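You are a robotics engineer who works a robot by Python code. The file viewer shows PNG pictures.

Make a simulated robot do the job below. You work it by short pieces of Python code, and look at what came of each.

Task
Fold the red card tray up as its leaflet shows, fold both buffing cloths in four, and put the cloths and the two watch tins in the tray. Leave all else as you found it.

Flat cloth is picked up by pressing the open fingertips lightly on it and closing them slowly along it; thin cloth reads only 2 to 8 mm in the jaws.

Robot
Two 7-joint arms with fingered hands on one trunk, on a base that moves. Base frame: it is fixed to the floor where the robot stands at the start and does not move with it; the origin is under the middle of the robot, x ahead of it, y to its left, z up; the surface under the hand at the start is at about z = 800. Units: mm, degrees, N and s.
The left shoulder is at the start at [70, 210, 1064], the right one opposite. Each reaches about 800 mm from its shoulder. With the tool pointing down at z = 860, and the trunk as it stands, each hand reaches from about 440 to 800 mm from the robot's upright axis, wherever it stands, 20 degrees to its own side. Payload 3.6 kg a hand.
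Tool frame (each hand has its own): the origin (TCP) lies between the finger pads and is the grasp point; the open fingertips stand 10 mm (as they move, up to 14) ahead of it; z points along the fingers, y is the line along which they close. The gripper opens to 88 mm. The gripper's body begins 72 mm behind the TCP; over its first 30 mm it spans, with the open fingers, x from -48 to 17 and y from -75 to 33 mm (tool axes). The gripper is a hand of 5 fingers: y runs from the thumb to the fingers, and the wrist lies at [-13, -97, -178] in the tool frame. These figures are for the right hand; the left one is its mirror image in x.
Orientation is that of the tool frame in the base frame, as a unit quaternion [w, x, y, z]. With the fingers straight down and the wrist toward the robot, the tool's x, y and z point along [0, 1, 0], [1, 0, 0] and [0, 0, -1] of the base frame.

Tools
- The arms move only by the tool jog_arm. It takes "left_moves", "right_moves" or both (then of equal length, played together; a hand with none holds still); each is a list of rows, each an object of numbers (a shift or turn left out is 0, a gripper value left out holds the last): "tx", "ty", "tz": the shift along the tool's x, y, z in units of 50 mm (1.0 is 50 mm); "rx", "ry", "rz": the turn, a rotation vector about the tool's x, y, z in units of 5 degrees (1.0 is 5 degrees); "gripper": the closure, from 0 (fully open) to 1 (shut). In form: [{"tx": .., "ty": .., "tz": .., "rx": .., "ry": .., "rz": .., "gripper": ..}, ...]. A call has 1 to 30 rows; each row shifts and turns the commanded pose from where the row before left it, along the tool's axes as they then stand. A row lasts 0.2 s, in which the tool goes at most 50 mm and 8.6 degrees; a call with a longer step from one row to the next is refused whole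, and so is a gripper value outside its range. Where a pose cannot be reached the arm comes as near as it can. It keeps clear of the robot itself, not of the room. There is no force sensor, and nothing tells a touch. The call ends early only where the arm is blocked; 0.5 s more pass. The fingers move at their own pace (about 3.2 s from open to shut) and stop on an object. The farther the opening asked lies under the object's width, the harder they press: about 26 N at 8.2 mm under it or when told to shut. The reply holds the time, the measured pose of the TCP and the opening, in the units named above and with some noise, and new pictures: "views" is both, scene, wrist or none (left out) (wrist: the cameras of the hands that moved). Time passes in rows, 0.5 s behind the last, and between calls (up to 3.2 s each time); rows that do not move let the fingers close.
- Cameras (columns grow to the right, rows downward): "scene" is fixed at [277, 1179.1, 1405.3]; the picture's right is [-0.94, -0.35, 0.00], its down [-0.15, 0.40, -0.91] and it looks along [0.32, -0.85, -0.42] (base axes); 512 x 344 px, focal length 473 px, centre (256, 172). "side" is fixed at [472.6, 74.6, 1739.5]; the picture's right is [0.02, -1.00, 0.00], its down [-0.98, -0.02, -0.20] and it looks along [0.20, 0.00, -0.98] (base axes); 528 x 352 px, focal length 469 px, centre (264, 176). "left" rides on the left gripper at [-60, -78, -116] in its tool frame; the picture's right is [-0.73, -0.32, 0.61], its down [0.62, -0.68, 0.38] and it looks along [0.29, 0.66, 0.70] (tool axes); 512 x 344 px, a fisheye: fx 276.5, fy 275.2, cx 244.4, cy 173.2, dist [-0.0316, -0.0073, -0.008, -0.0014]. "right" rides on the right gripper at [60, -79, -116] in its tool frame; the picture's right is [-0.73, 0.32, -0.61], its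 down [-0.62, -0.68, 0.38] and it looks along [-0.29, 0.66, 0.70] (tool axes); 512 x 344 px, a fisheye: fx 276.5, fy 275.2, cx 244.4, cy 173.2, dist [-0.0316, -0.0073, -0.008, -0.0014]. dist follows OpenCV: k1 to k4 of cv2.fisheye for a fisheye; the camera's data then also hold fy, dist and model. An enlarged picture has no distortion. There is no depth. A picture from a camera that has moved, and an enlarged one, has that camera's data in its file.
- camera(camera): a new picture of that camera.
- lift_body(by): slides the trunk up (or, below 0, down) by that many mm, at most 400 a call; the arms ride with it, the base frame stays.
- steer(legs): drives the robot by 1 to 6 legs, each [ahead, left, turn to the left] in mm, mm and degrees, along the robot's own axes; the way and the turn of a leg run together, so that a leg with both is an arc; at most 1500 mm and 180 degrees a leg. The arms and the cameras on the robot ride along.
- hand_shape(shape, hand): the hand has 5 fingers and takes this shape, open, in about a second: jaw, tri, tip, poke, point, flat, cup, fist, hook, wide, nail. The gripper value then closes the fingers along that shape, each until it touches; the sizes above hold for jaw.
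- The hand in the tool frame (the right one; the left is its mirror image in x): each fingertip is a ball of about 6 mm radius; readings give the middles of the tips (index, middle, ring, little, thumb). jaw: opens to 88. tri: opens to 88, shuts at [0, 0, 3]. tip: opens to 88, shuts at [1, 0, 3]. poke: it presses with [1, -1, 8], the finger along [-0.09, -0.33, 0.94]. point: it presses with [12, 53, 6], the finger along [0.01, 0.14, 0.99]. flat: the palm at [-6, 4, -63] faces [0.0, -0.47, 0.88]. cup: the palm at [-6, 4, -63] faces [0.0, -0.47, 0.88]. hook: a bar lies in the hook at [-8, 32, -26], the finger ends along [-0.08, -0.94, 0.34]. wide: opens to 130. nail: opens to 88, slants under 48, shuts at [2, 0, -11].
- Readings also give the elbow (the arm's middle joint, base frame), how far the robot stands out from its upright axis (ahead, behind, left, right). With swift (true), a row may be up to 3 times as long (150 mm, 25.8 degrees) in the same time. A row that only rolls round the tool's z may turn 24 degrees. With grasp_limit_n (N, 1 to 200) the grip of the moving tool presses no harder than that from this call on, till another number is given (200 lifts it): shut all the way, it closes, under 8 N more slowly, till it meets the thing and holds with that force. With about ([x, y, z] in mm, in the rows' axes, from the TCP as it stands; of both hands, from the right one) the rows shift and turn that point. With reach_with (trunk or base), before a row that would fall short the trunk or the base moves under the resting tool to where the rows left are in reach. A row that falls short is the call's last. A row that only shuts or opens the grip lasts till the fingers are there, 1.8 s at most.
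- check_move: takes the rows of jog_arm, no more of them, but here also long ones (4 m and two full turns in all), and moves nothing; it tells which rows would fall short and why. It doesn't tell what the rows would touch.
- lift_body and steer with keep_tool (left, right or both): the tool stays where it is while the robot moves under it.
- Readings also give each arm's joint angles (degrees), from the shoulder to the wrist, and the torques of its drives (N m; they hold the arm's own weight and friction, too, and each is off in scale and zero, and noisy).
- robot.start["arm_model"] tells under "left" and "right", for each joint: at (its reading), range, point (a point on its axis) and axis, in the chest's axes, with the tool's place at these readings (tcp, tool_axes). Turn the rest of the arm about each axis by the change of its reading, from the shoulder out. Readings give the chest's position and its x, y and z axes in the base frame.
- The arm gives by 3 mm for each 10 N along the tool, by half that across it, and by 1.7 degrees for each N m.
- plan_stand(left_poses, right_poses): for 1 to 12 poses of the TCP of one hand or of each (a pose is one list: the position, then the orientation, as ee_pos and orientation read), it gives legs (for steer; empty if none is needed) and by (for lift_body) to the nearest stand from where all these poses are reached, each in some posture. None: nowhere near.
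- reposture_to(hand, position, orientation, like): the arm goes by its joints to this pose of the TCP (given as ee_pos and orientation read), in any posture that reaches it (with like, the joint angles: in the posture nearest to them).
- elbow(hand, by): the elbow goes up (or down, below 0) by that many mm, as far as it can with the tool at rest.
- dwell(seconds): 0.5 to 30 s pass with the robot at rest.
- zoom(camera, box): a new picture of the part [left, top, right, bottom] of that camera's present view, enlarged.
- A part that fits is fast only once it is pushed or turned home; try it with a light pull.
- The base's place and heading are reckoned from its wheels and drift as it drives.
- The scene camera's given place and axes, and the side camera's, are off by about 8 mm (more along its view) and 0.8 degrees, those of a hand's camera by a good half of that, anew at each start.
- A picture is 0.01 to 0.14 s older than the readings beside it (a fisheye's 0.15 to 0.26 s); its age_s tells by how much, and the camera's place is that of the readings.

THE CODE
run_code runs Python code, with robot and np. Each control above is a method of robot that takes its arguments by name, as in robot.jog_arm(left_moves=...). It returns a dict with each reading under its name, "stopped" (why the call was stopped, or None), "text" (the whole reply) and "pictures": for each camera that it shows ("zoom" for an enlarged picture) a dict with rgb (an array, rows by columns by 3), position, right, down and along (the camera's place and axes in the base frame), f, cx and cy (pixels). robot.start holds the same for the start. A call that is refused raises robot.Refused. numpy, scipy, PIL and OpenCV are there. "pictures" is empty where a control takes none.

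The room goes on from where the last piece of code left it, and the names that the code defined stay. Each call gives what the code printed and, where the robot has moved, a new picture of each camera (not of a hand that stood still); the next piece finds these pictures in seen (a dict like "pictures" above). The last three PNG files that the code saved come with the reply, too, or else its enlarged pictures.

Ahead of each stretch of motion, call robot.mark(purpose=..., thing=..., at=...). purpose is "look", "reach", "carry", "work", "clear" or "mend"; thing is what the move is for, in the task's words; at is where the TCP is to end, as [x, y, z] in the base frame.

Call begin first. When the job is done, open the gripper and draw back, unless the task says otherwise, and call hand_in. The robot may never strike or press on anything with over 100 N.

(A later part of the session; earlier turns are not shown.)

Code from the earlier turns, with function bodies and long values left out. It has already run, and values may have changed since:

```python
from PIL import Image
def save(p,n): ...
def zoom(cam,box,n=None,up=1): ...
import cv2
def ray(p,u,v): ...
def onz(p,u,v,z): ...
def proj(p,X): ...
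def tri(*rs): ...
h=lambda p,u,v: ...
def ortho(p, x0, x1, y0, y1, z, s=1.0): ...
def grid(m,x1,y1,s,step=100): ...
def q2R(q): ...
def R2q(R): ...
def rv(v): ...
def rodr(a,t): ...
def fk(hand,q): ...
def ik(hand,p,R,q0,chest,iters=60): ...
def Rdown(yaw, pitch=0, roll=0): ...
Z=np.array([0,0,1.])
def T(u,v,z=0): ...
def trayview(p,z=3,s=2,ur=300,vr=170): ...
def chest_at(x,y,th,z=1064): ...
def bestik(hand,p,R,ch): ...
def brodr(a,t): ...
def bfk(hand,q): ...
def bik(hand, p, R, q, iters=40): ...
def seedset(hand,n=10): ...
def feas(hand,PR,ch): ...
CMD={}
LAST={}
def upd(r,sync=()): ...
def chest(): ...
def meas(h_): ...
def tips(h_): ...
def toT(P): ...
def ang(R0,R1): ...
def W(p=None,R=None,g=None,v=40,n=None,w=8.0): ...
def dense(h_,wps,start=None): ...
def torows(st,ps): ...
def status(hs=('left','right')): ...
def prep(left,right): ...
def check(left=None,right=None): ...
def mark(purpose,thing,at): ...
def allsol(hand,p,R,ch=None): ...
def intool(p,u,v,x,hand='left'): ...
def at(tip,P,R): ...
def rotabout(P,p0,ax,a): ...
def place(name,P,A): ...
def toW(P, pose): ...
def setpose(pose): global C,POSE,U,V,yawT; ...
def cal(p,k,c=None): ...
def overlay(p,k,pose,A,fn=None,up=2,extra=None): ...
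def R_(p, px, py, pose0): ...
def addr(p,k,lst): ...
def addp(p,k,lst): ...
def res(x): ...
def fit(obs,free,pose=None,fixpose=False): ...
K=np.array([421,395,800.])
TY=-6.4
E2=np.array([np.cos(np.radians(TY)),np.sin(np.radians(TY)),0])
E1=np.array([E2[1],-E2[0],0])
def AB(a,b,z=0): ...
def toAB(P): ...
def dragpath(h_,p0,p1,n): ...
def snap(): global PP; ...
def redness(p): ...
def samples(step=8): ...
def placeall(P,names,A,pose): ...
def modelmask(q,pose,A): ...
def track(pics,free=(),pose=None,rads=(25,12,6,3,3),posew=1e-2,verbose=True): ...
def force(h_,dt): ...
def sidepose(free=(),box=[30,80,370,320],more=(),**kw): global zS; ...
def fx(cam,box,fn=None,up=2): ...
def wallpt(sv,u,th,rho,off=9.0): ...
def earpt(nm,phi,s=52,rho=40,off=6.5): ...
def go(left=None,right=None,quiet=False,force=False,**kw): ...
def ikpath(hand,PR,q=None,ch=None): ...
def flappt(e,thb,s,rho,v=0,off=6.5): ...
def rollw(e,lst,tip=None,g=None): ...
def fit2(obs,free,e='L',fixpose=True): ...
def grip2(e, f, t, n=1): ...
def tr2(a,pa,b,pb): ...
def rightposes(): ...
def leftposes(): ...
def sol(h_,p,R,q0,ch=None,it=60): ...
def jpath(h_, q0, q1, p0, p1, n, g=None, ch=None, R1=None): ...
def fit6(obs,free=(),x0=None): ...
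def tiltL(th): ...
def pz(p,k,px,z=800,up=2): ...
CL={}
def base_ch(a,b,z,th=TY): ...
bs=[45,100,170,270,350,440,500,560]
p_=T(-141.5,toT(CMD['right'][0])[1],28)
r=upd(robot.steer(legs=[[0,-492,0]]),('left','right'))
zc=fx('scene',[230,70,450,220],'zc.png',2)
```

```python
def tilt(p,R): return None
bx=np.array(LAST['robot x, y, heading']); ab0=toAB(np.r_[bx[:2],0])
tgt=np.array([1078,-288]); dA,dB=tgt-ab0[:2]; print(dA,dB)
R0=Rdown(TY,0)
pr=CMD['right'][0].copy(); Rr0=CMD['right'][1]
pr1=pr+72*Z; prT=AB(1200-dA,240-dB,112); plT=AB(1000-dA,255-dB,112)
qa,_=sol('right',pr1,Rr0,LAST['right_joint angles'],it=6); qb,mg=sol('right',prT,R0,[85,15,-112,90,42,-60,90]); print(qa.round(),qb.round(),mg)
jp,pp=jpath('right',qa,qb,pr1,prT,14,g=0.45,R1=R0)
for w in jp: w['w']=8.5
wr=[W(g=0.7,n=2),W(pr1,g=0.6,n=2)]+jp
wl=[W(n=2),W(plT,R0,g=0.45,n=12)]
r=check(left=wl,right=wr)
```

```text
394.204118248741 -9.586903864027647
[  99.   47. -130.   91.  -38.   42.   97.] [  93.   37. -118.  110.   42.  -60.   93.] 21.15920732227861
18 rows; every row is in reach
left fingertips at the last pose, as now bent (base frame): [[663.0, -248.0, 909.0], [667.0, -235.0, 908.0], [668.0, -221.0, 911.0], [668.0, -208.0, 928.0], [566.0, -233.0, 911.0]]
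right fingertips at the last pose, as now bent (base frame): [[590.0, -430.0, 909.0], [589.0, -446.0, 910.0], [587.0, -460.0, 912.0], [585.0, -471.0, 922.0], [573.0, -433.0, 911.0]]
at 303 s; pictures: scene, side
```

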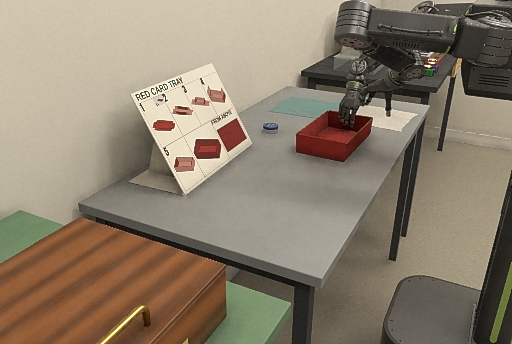

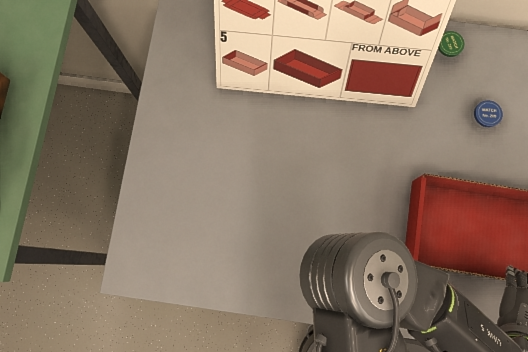

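```python
mark('clear','red card tray',prT)
go(left=wl,right=wr,grasp_limit_n=200)
mark('reach','cream buffing cloth',AB(1200,240,112))
r=upd(robot.steer(legs=[[float(dB)+2,-float(dA),0]]),('left','right')); print(r['stopped'],r['robot x, y, heading'],toAB(np.r_[r['robot x, y, heading'][:2],0])); status()
snap()
for k in ['left','right']:
    Image.fromarray(PP[k]['rgb']).resize((1024,688),Image.BICUBIC).save(k+'.png')
zc=fx('scene',[260,75,440,170],'zc.png',2)
```

```text
left p [ 615.7 -238.   911.8] T [-370.7   41.9  111.8] dev [-0.7 -1.5 -0.2] dang 0.3 w 49.9 q [  97.   27. -123.  104.   46.  -59.   99.] el [457.0, 32.0, 1238.0]
right p [ 578.9 -434.4  912.2] T [-569.4   21.6  112.2] dev [-0.3 -0.8  0.2] dang 0.2 w 47.4 q [  97.   36. -122.  111.   42.  -58.   96.] el [353.0, -659.0, 1233.0]
None [14.9, -644.0, -7.0] [1077.8 -287.8 -800. ]
left p [ 564.  -632.6  912. ] T [-768.2   23.2  112. ] dev [0. 0. 0.] dang 0.0 w 49.9 q [  97.   27. -123.  104.   46.  -58.   99.] el [405.0, -364.0, 1238.0]
right p [ 526.2 -829.2  911.9] T [-967.3    1.9  111.9] dev [0. 0. 0.] dang 0.0 w 47.4 q [  97.   36. -122.  111.   42.  -58.   96.] el [300.0, -1055.0, 1232.0]
at 312 s; pictures: scene, right, left, side, left.png, right.png, zc.png
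```

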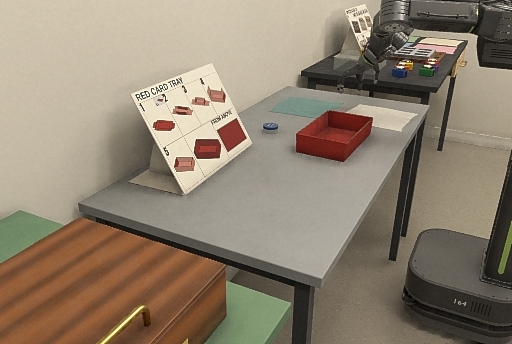

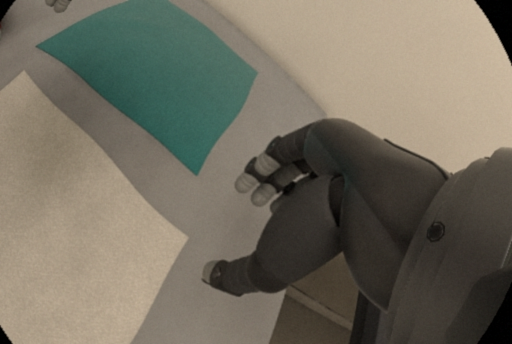

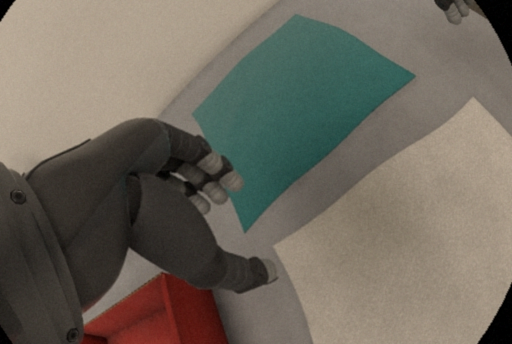

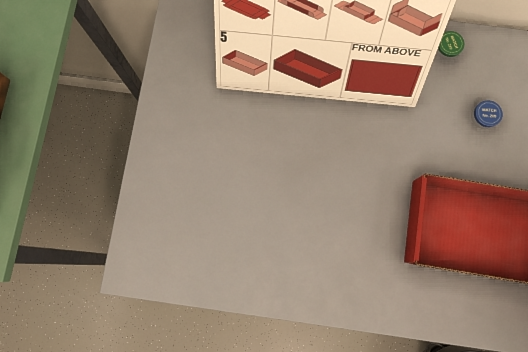

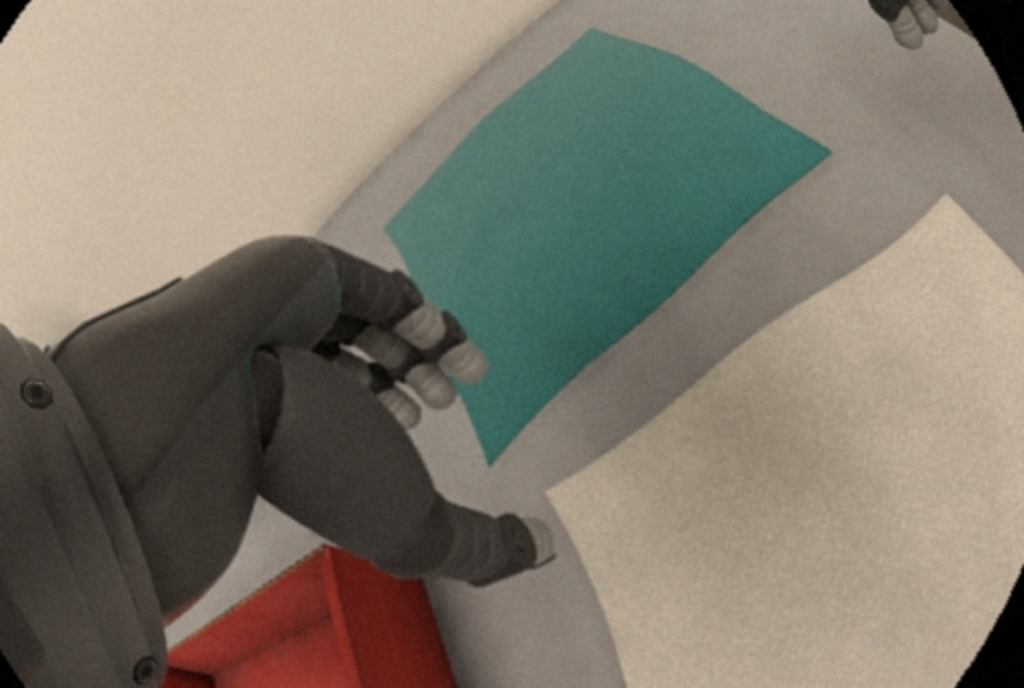

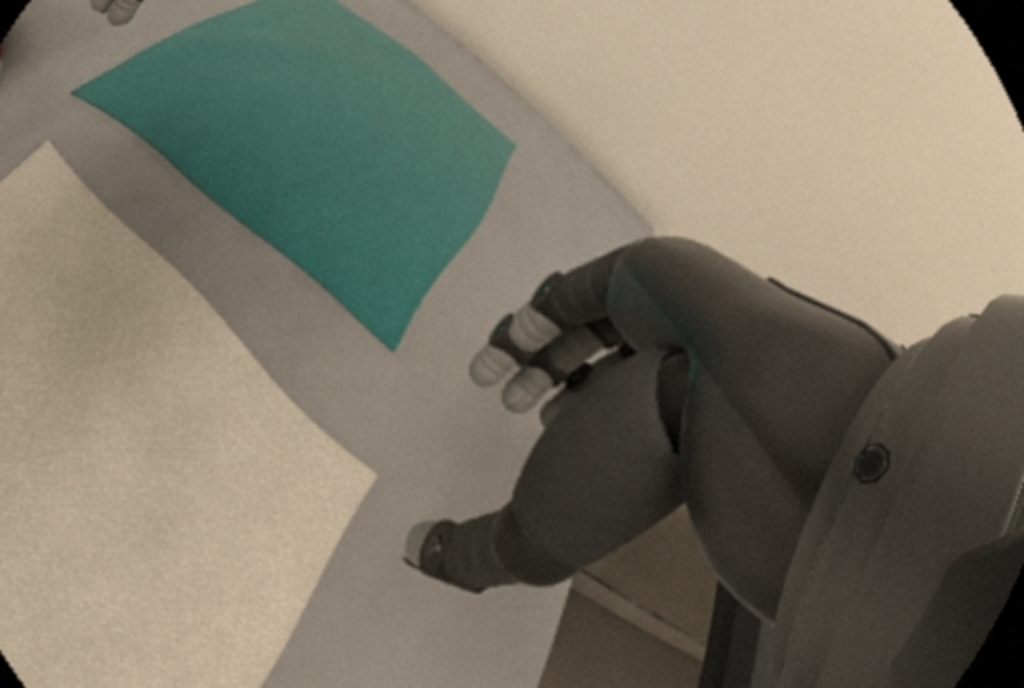

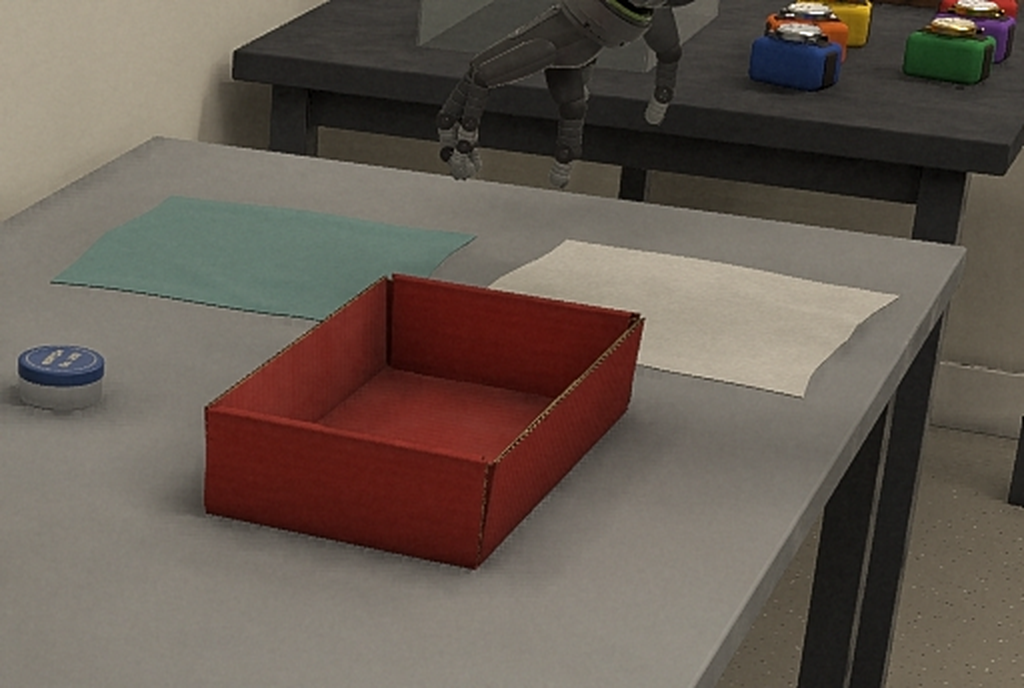

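```python
L_,R_=(PP['left'],'left'),(PP['right'],'right')
M={}
for nm,pl,pr in[('cFL',(546,492),(49,141)),('cFR',(946,194),(377,476)),('tNL',(490,467),(71,93)),('tNR',(832,152),(394,352)),('tFR',(593,28),(516,146))]:
    X,e=tr2(L_,pl,R_,pr); M[nm]=X; print(nm,toAB(X).round(1),np.round(e,1),toAB(pz(*L_,pl,801.5))[:2].round(1),toAB(pz(*R_,pr,801.5))[:2].round(1))
print('tFL',toAB(pz(*L_,(384,229),801.5)))
print('scene',{k:toAB(v)[:,:2].round().tolist() for k,v in CL.items()})
def oAB(p,k,a0,a1,b0,b1,z=801.5,s=2.0):
    q=cal(p,k); A_,B_=np.meshgrid(np.arange(a0,a1,1/s),np.arange(b1,b0,-1/s))
    P=K+A_.reshape(-1,1)*E1+B_.reshape(-1,1)*E2; P[:,2]=z
    uv=proj(q,P).astype(np.float32); uv[((P-q['position'])@q['along'])<5]=-99
    m=cv2.remap(np.ascontiguousarray(p['rgb']),uv[:,0].reshape(A_.shape)-.5,uv[:,1].reshape(A_.shape)-.5,cv2.INTER_CUBIC)
    for a in range(int(np.ceil(a0/50)*50),int(a1),50):
        c=int((a-a0)*s); m[::4,c]=(255,255,0); cv2.putText(m,str(a),(c+2,12),0,0.4,(255,255,255),1)
    for b in range(int(np.ceil(b0/50)*50),int(b1),50):
        r=min(int((b1-b)*s),m.shape[0]-1); m[r,::4]=(255,255,0); cv2.putText(m,str(b),(2,r-2),0,0.4,(255,255,255),1)
    return m
Image.fromarray(np.hstack([oAB(*L_,860,1290,-20,640,s=1.4),oAB(*R_,860,1290,-20,640,s=1.4)])).save('o.png')
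```

```text
cFL [968.7 289.7   0.1] [0.1 0.1] [969.3 288.9] [969.7 289.1]
cFR [1217.1  269.6    2.2] [0.2 0.2] [1217.6  270.1] [1217.2  269.7]
tNL [945.1 321.9  -0.7] [0.3 0.3] [946.3 320.2] [947.  320.6]
tNR [1192.8  333.1    2.4] [0. 0.] [1193.3  333.7] [1193.   333.8]
tFR [1182.8  577.6    4.3] [0. 0.] [1184.2  582.6] [1183.2  582.6]
tFL [937.8 567.9   1.5]
scene {'teal': [[952.0, 324.0], [1200.0, 338.0], [1186.0, 592.0], [941.0, 575.0]], 'cream': [[955.0, 41.0], [1202.0, 23.0], [1223.0, 276.0], [978.0, 293.0]]}
at 312 s; pictures: o.png
```

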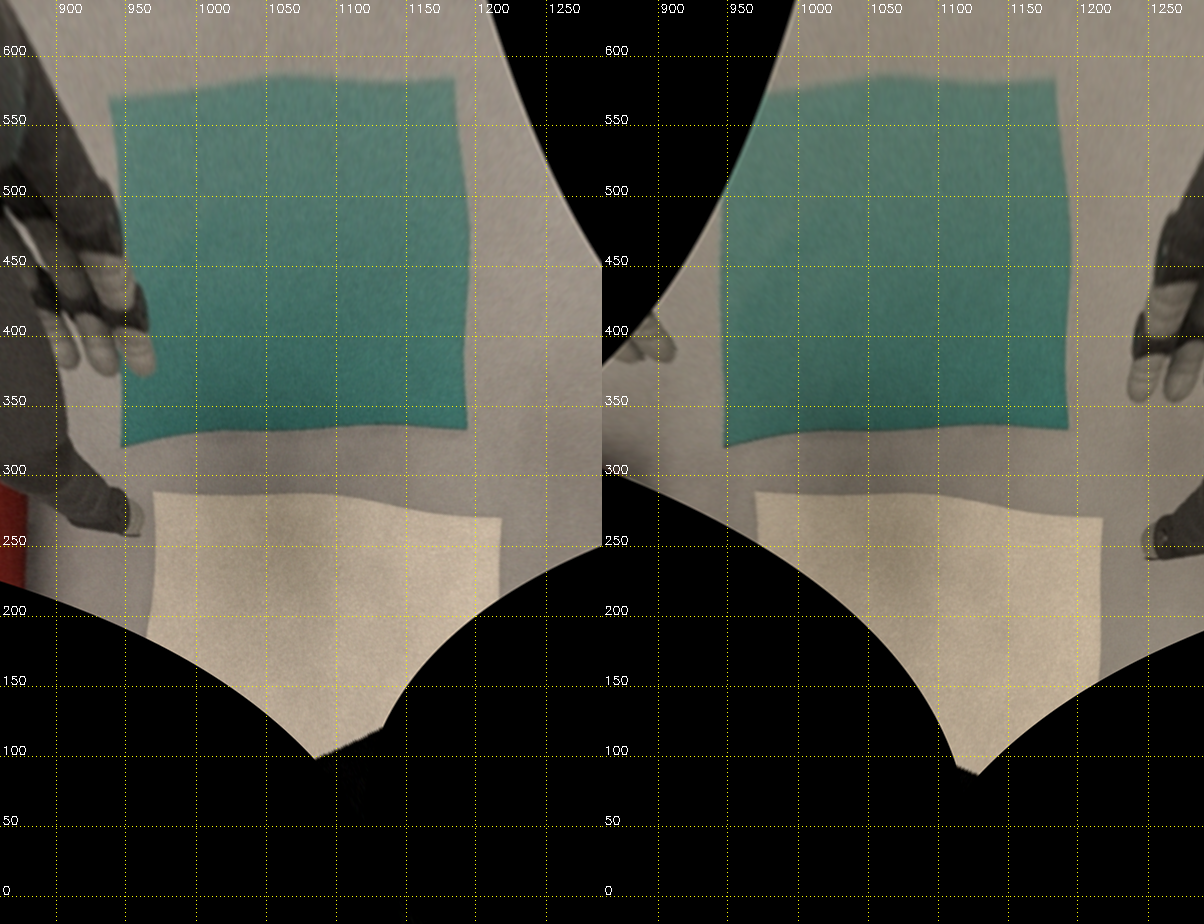

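```python
def AB2(v,z=0): return AB(v[0],v[1],z)
cFL,cFR,cNL,cNR=map(np.array,[(969.5,289.),(1217.3,270.),(947.,38.),(1195.,18.)])
ex=(cFR-cFL)/np.linalg.norm(cFR-cFL); ey=np.array([-ex[1],ex[0]]); yC=TY+np.degrees(np.arctan2(ex[1],ex[0])); print(ex,ey,yC)
RC=Rdown(yC,1.0)
gL=cFL+22*ex-30*ey; gR=cFR-22*ex-31*ey
mark('reach','cream buffing cloth',AB2(gR,9))
go(left=[W(AB2(gL,40),RC,g=0.545,n=3),W(AB2(gL,15),n=2),W(AB2(gL,8.3),n=2)],right=[W(AB2(gR,40),RC,g=0.545,n=3),W(AB2(gR,15),n=2),W(AB2(gR,8.3),n=2)])
def st(hs=('left','right')):
    for h_ in hs: print(h_,'AB',toAB(meas(h_)[0]).round(1),'dev',(meas(h_)[0]-CMD[h_][0]).round(1),'w',LAST[h_+'_grip_width'],'tips',toAB(tips(h_))[[0,1,2,4]].round(1).tolist())
st()
zl=fx('left',[170,130,330,290],'zl.png',2); zr=fx('right',[170,130,330,290],'zr.png',2)
```

```text
[ 1.  -0.1] [0.1 1. ] -10.78455999557102
left p [ 565.7 -618.1  811.1] T [-753.6   23.7   11.1] dev [-0.8 -1.4  2.8] dang 0.2 w 39.7 q [  82.   28. -122.   94.   30.  -50.   99.] el [399.0, -361.0, 1161.0]
right p [ 526.6 -818.1  811.1] T [-956.2    1.3   11.1] dev [-0.7 -0.7  2.8] dang 0.2 w 39.4 q [  82.   28. -123.   98.   29.  -58.  107.] el [318.0, -1021.0, 1162.0]
left AB [990.7 256.7  11.1] dev [-0.8 -1.4  2.8] w 39.7 tips [[997.5, 281.8, 8.3], [983.9, 284.2, 8.7], [969.4, 284.9, 10.1], [989.0, 230.8, 8.2]]
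right AB [1193.8  240.2   11.1] dev [-0.7 -0.7  2.8] w 39.4 tips [[1191.4, 265.0, 9.3], [1204.1, 265.6, 8.2], [1218.4, 264.4, 11.7], [1191.0, 214.7, 8.5]]
at 314 s; pictures: scene, right, left, side, zl.png, zr.png
```

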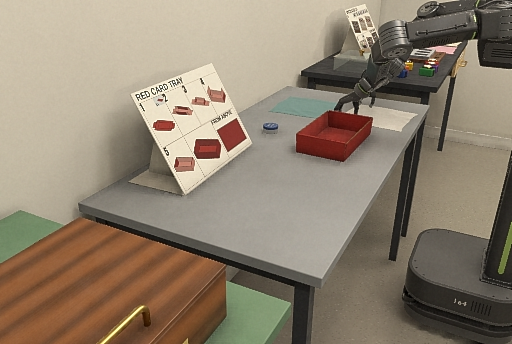

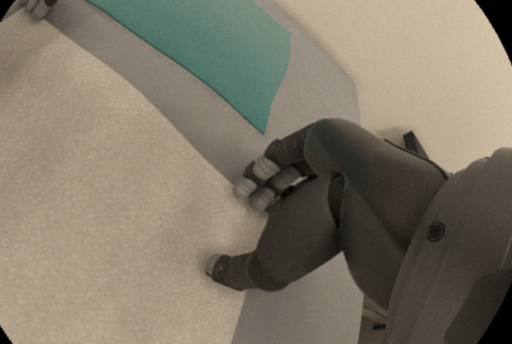

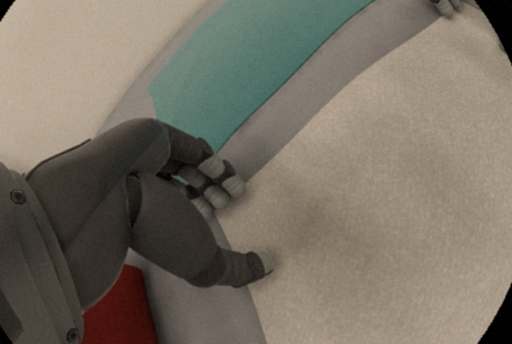

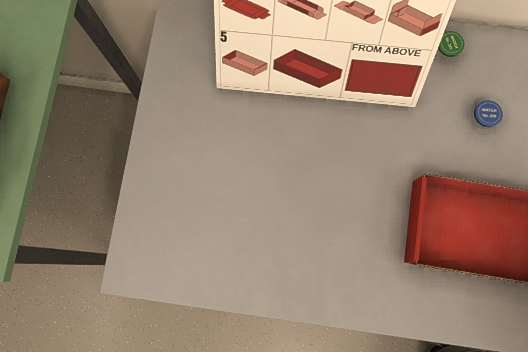

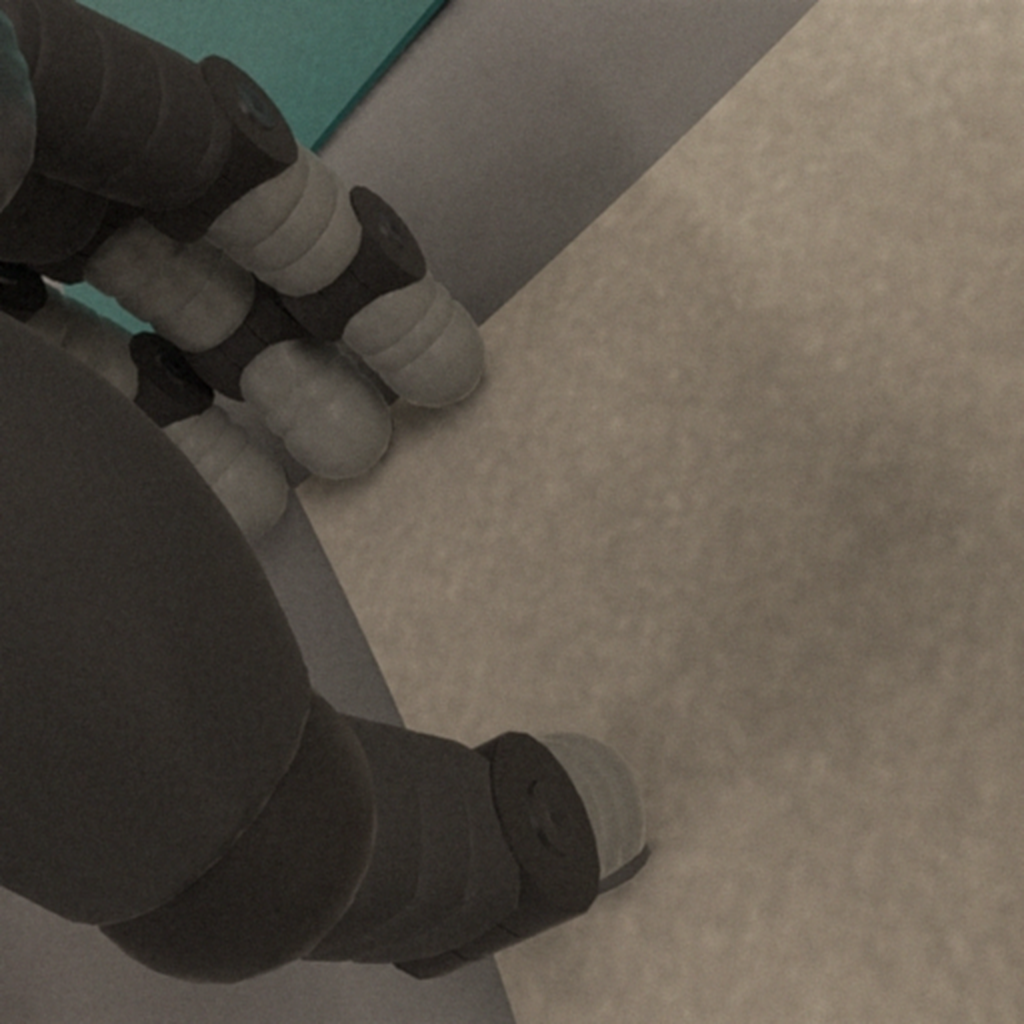

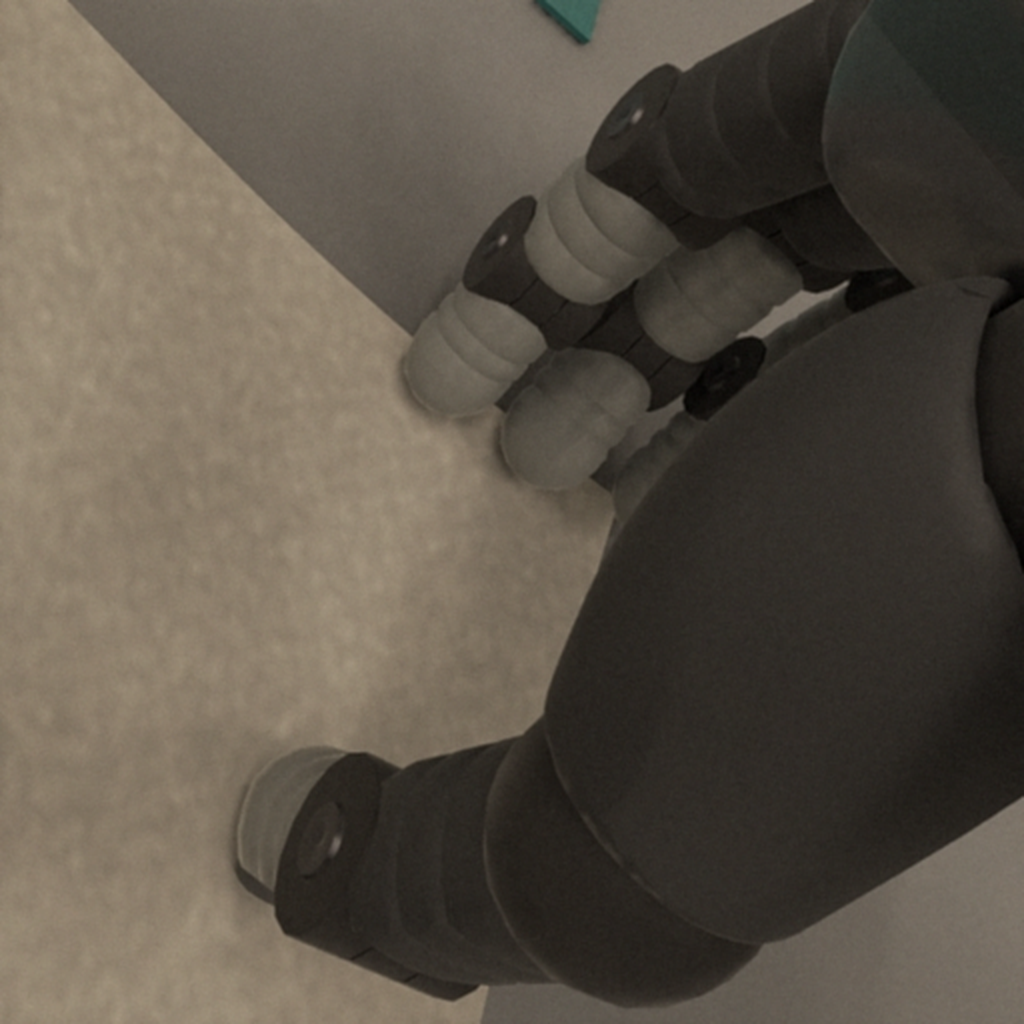

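```python
mark('work','cream buffing cloth',AB2(gR,9))
go(left=[W(AB2(gL,9),g=1.0,n=10),W(n=2)],right=[W(AB2(gR,9),g=1.0,n=10),W(n=2)],quiet=True); st()
zl=fx('left',[170,130,330,290],'zl.png',2); zr=fx('right',[170,130,330,290],'zr.png',2)
zc=fx('scene',[330,85,430,150],'zc.png',2)
```

```text
left AB [991.1 256.8  11. ] dev [-0.8 -1.8  2. ] w 1.6 tips [[996.0, 264.8, 6.6], [981.9, 262.1, 9.4], [968.3, 260.5, 9.6], [992.0, 256.3, 11.1]]
right AB [1194.5  240.2   10.8] dev [-0.7 -1.4  1.8] w 4.7 tips [[1189.0, 249.6, 7.7], [1204.7, 247.2, 7.7], [1217.3, 242.5, 11.0], [1194.9, 241.9, 10.9]]
at 319 s; pictures: scene, right, left, side, zl.png, zr.png, zc.png
```

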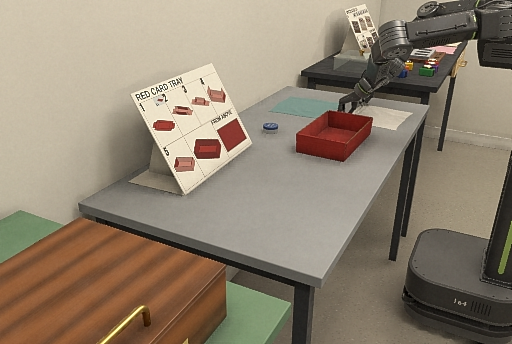

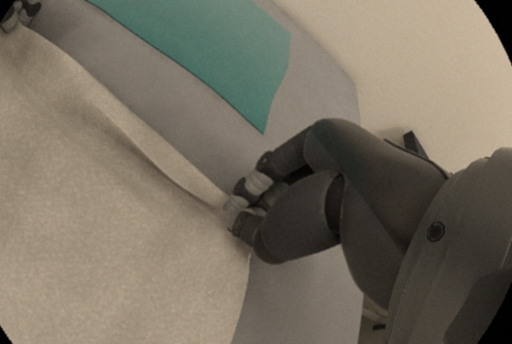

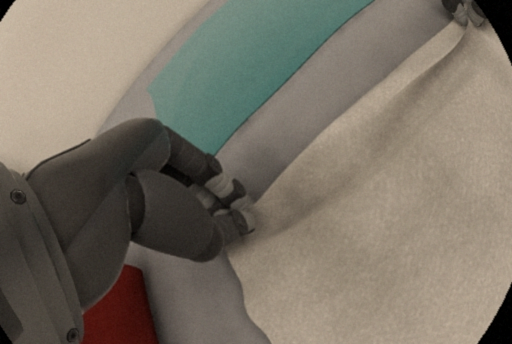

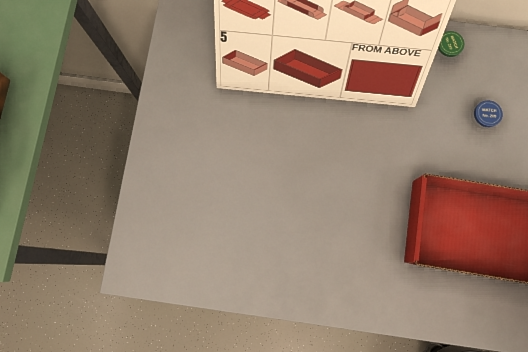

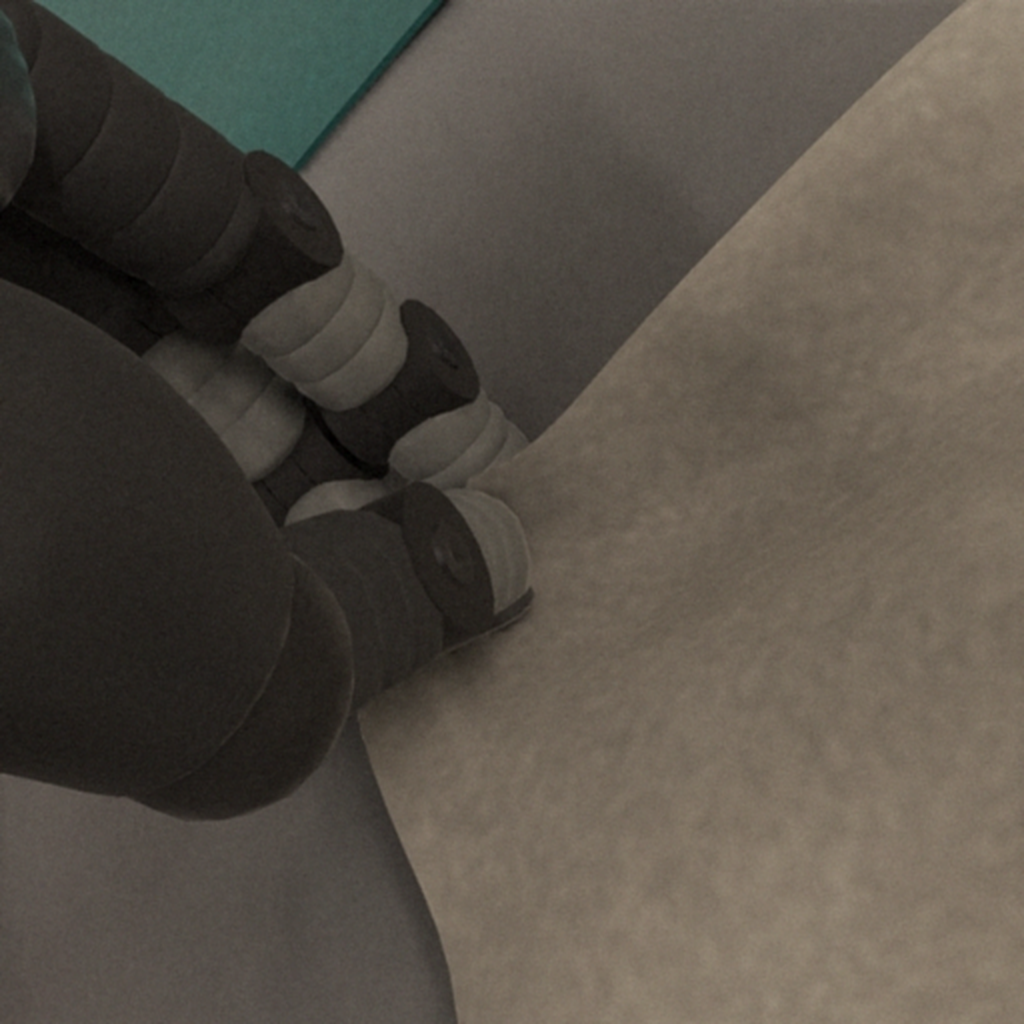

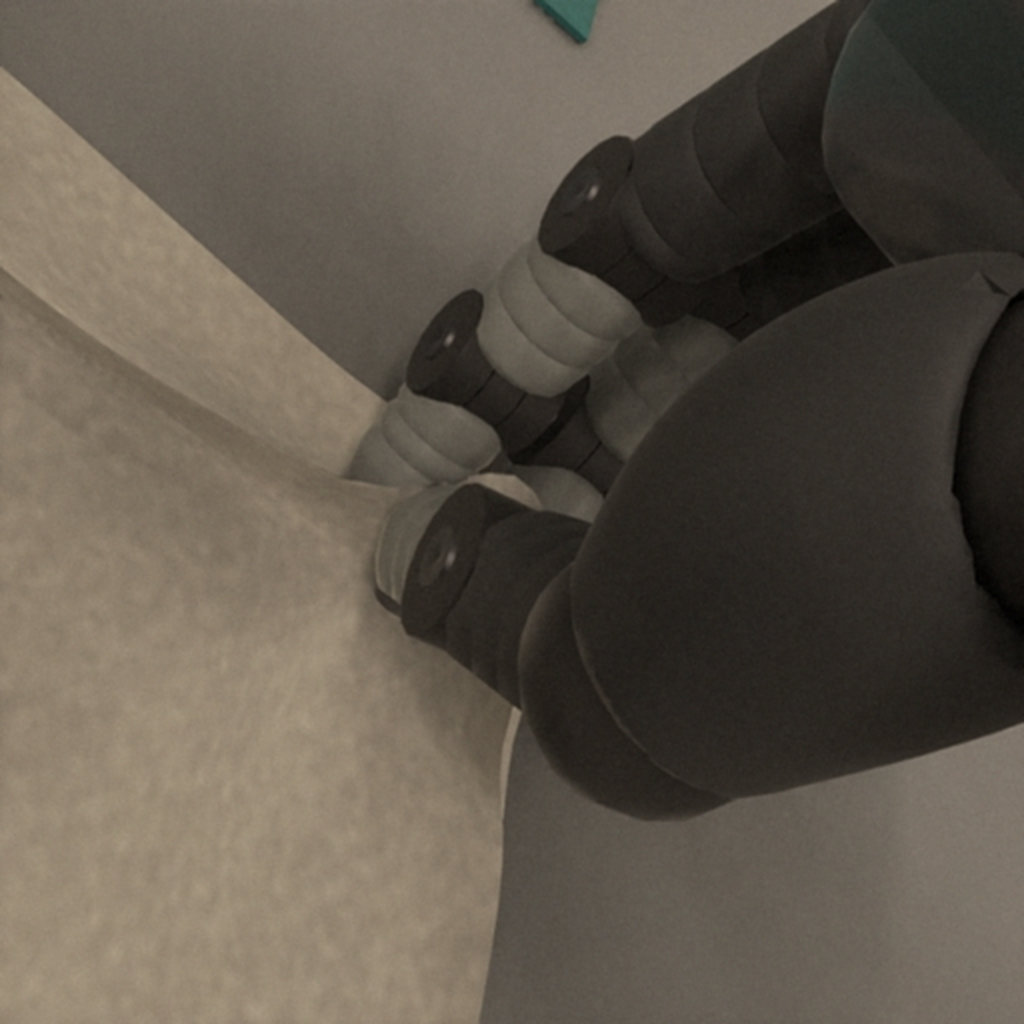

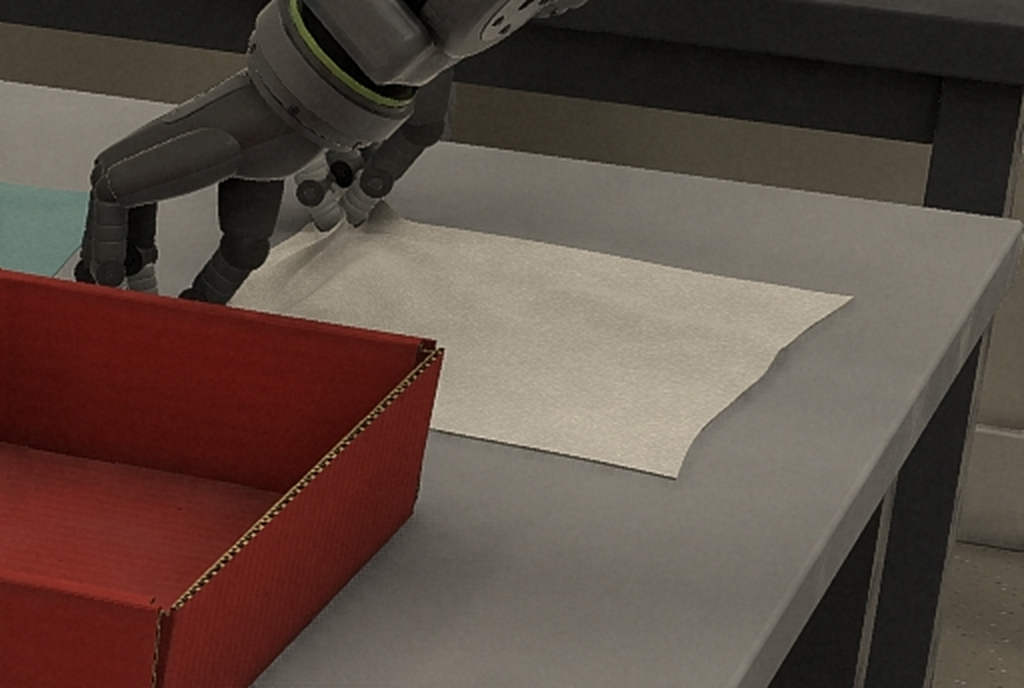

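```python
SO=np.array([-8,-4.5])   # scene camera -> present frame (table coordinates)
def sc(px,z=801.5,p=None): return toAB(pz(p or zc,'scene',px,z))[:2]+SO
print(sc((678,478)),sc((853,296)))
nL,nR=sc((678,478)),sc((853,296))
def arc(g,dirv,L,th,H,z0=11):
    t=np.radians(th); return AB2(g+dirv*L/2*(1-np.cos(t)),z0+H*np.sin(t))
Ltr=((gL-nL)@ey+(gR-nR)@ey)/2; print('pinch to near edge',Ltr)
Lf=Ltr-40
wl=[W(arc(gL,-ey,Lf,th,68),Rdown(yC,1+th/12),n=1) for th in(8,20,35,50,65,80)]
wr=[W(arc(gR,-ey,Lf,th,68),Rdown(yC,1+th/12),n=1) for th in(8,20,35,50,65,80)]
mark('work','cream buffing cloth',arc(gR,-ey,Lf,180,68))
go(left=wl,right=wr,quiet=True); st()
snap()
zl=fx('left',[170,100,500,344],'zl.png',2); zr=fx('right',[10,100,340,344],'zr.png',2)
zc=fx('scene',[330,75,430,150],'zc.png',2)
```

```text
[947.3  55.4] [1199.3   40.4]
pinch to near edge 201.94439869613112
left AB [984.9 190.9  79. ] dev [ 0.1 -0.8  1. ] w 0.9 tips [[989.8, 199.3, 75.6], [977.5, 196.9, 77.3], [961.3, 191.9, 78.8], [985.8, 190.4, 79.0]]
right AB [1189.2  174.    78. ] dev [-0.2 -1.3  0. ] w 4.0 tips [[1183.8, 183.7, 75.9], [1198.3, 181.9, 75.3], [1212.4, 175.2, 78.2], [1189.6, 175.7, 78.3]]
at 324 s; pictures: scene, right, left, side, zl.png, zr.png, zc.png
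```

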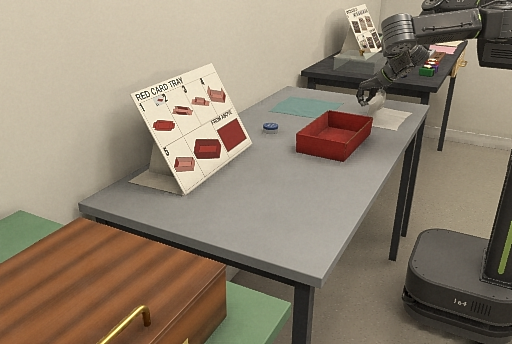

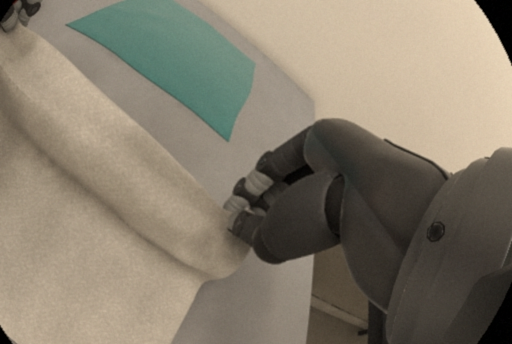

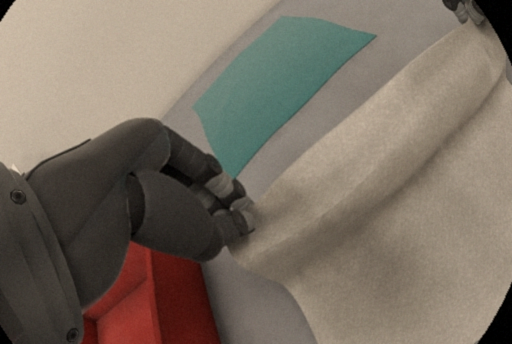

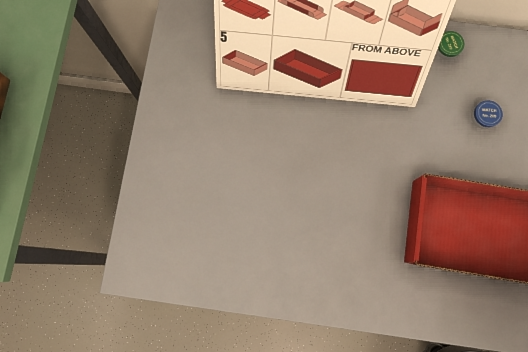

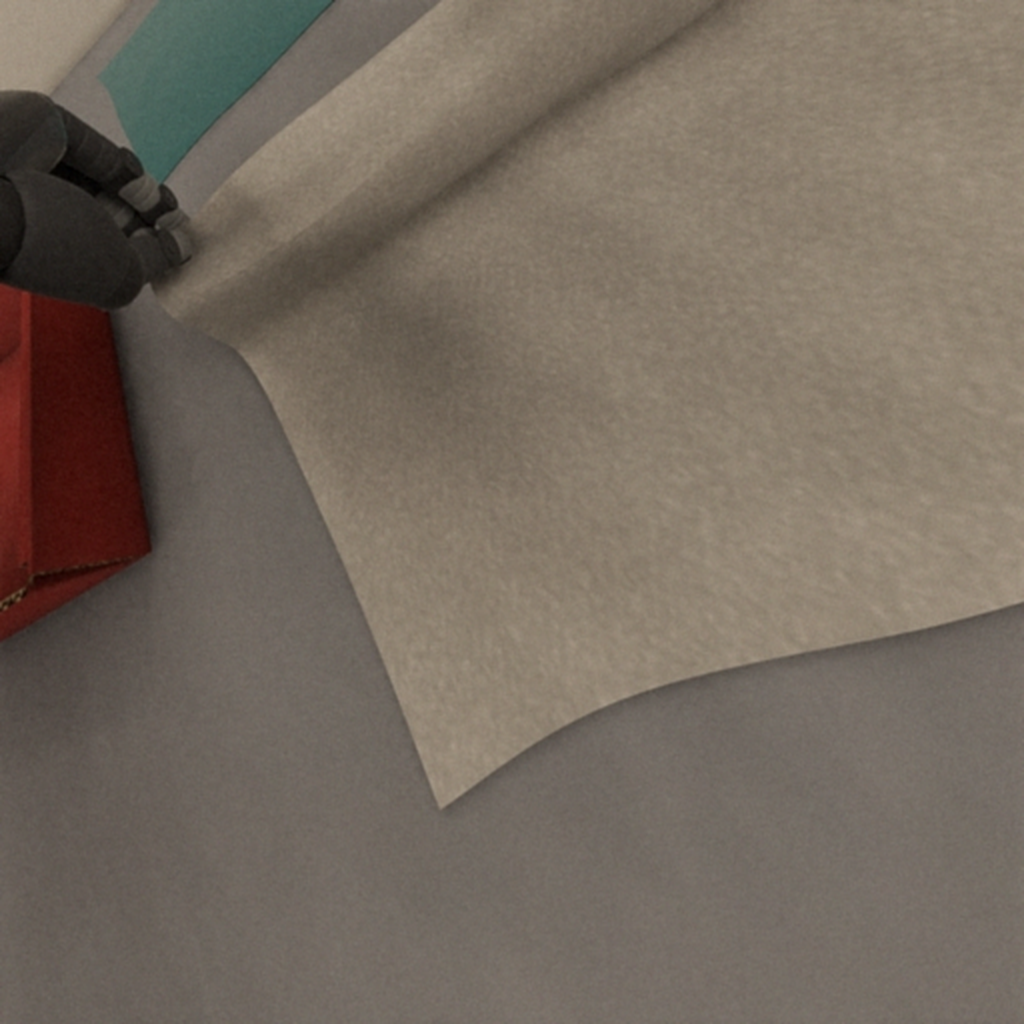

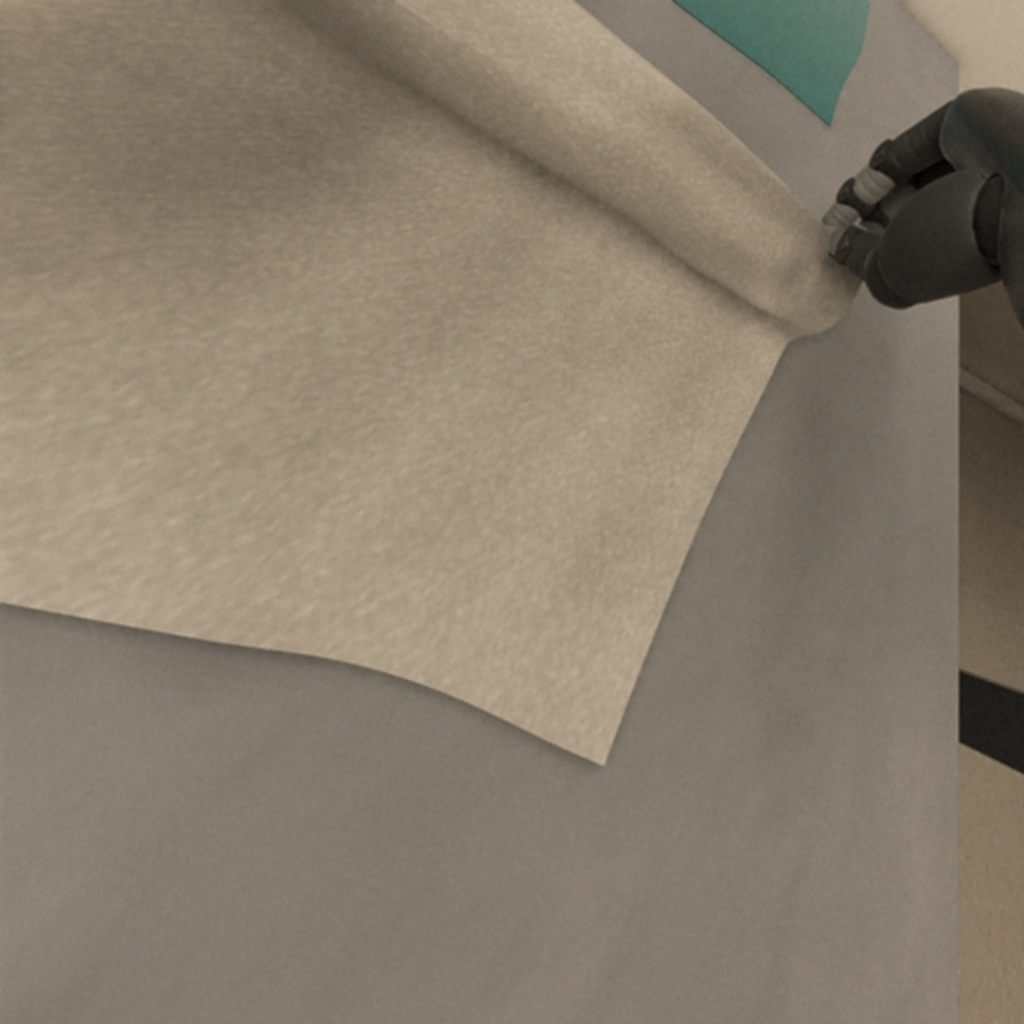

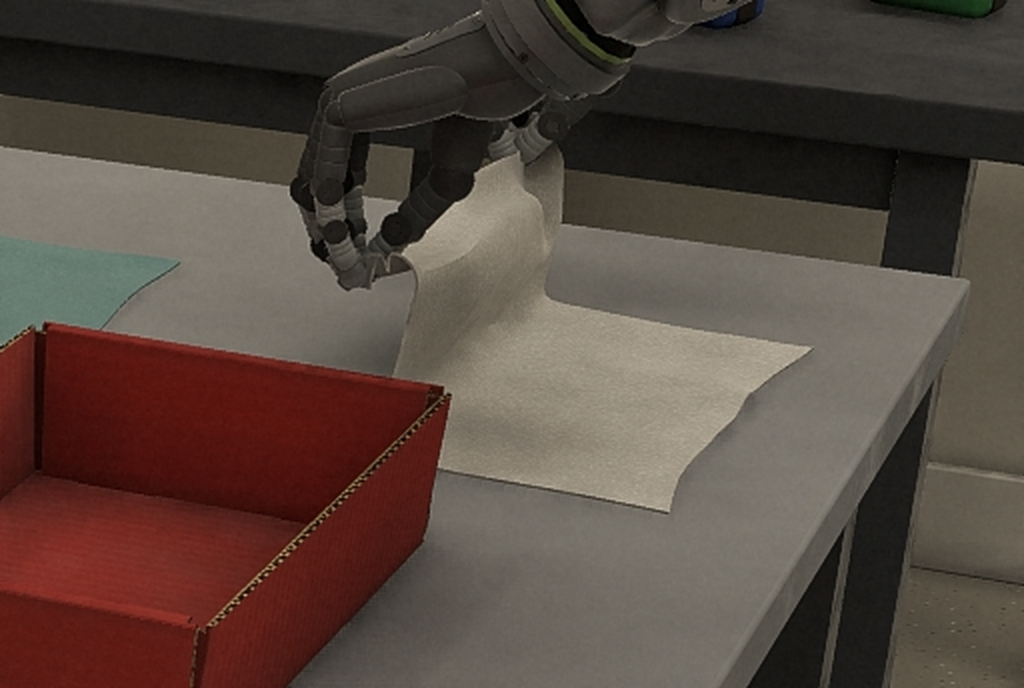

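```python
nL=toAB(pz(zl,'left',(441,809),801.5))[:2]; nR=toAB(pz(zr,'right',(604,766),801.5))[:2]; print(nL,nR,sc((670,512)),sc((813,348)))
exn=(nR-nL)/np.linalg.norm(nR-nL); eyn=np.array([-exn[1],exn[0]]); print(np.degrees(np.arctan2(exn[1],exn[0])),np.linalg.norm(nR-nL))
def ends(d): return nL+23*exn+d*eyn, nR-23*exn+d*eyn
for pt in(15,25,35):
    def path(i):
        return [W(AB2(ends(d)[i],z_),Rdown(yC,p_),n=2) for d,z_,p_ in[(108,72,pt*0.55),(84,56,pt*0.8),(64,32,pt),(45,20,pt)]]
    r=check(left=path(0),right=path(1))
```

```text
[955.1  54.2] [1203.2   41.5] [946.7  51.6] [1196.7   41.9]
-2.945159014020598 248.3812105793107
8 rows; right hand would fall short: row 5, 6, 7, 8 (row 5: joint 3, 6 at its end (1 is at the shoulder); short by 17.0 mm and 2.0 degrees; another posture of the arm reaches the last pose; with reach_with the robot looks for a place from which the rows are in reach)
left fingertips at the last pose, as now bent (base frame): [[417.0, -598.0, 819.0], [416.0, -584.0, 820.0], [413.0, -569.0, 821.0], [415.0, -556.0, 831.0], [409.0, -592.0, 821.0]]
right fingertips at the last pose, as now bent (base frame): [[386.0, -787.0, 820.0], [383.0, -802.0, 819.0], [375.0, -815.0, 821.0], [371.0, -826.0, 831.0], [378.0, -792.0, 822.0]]
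8 rows; right hand would fall short: row 3, 4, 5, 6, 7, 8 (row 3: joint 3, 6 at its end (1 is at the shoulder); short by 11.0 mm and 2.0 degrees; another posture of the arm reaches the last pose; with reach_with the robot looks for a place from which the rows are in reach)
left fingertips at the last pose, as now bent (base frame): [[417.0, -598.0, 820.0], [416.0, -584.0, 821.0], [413.0, -569.0, 821.0], [413.0, -555.0, 831.0], [409.0, -592.0, 821.0]]
right fingertips at the last pose, as now bent (base frame): [[386.0, -787.0, 821.0], [383.0, -802.0, 821.0], [374.0, -815.0, 822.0], [369.0, -826.0, 831.0], [377.0, -792.0, 822.0]]
8 rows; right hand would fall short: row 2, 3, 4, 5, 6, 7, 8 (row 2: joint 3, 6 at its end (1 is at the shoulder); short by 7.0 mm and 3.0 degrees; another posture of the arm reaches the last pose; with reach_with the robot looks for a place from which the rows are in reach)
left fingertips at the last pose, as now bent (base frame): [[416.0, -598.0, 822.0], [415.0, -584.0, 822.0], [413.0, -569.0, 821.0], [412.0, -555.0, 830.0], [409.0, -592.0, 821.0]]
right fingertips at the last pose, as now bent (base frame): [[386.0, -787.0, 823.0], [382.0, -802.0, 822.0], [374.0, -815.0, 822.0], [367.0, -825.0, 831.0], [377.0, -792.0, 822.0]]
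at 326 s; pictures: scene, side
```

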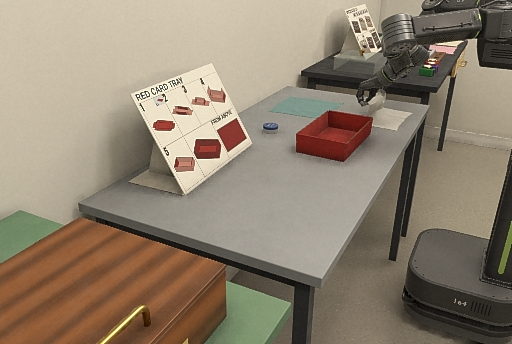

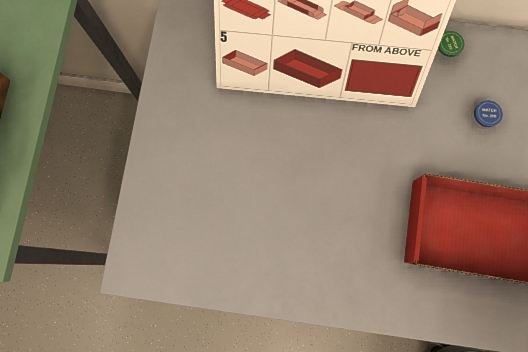

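```python
for pt,yw in((25,20),(25,30),(32,30),(18,18)):
    def path(i):
        s_=(-1,1)[i]
        return [W(AB2(ends(d)[i],z_),Rdown(yC+s_*y_*(0.6,1)[i],p_),n=2) for d,z_,p_,y_ in[(108,72,pt*0.55,yw*0.45),(84,56,pt*0.8,yw*0.75),(64,32,pt,yw),(45,20,pt,yw)]]
    D,n=prep(path(0),path(1))
    print(pt,yw,robot.check_move(**{h_+'_moves':torows(CMD[h_],d) for h_,d in D.items()})['text'].split('\n')[0][:200])
```

```text
25 20 every row is in reach
25 30 every row is in reach
32 30 every row is in reach
18 18 every row is in reach
at 326 s; pictures: scene, side
```

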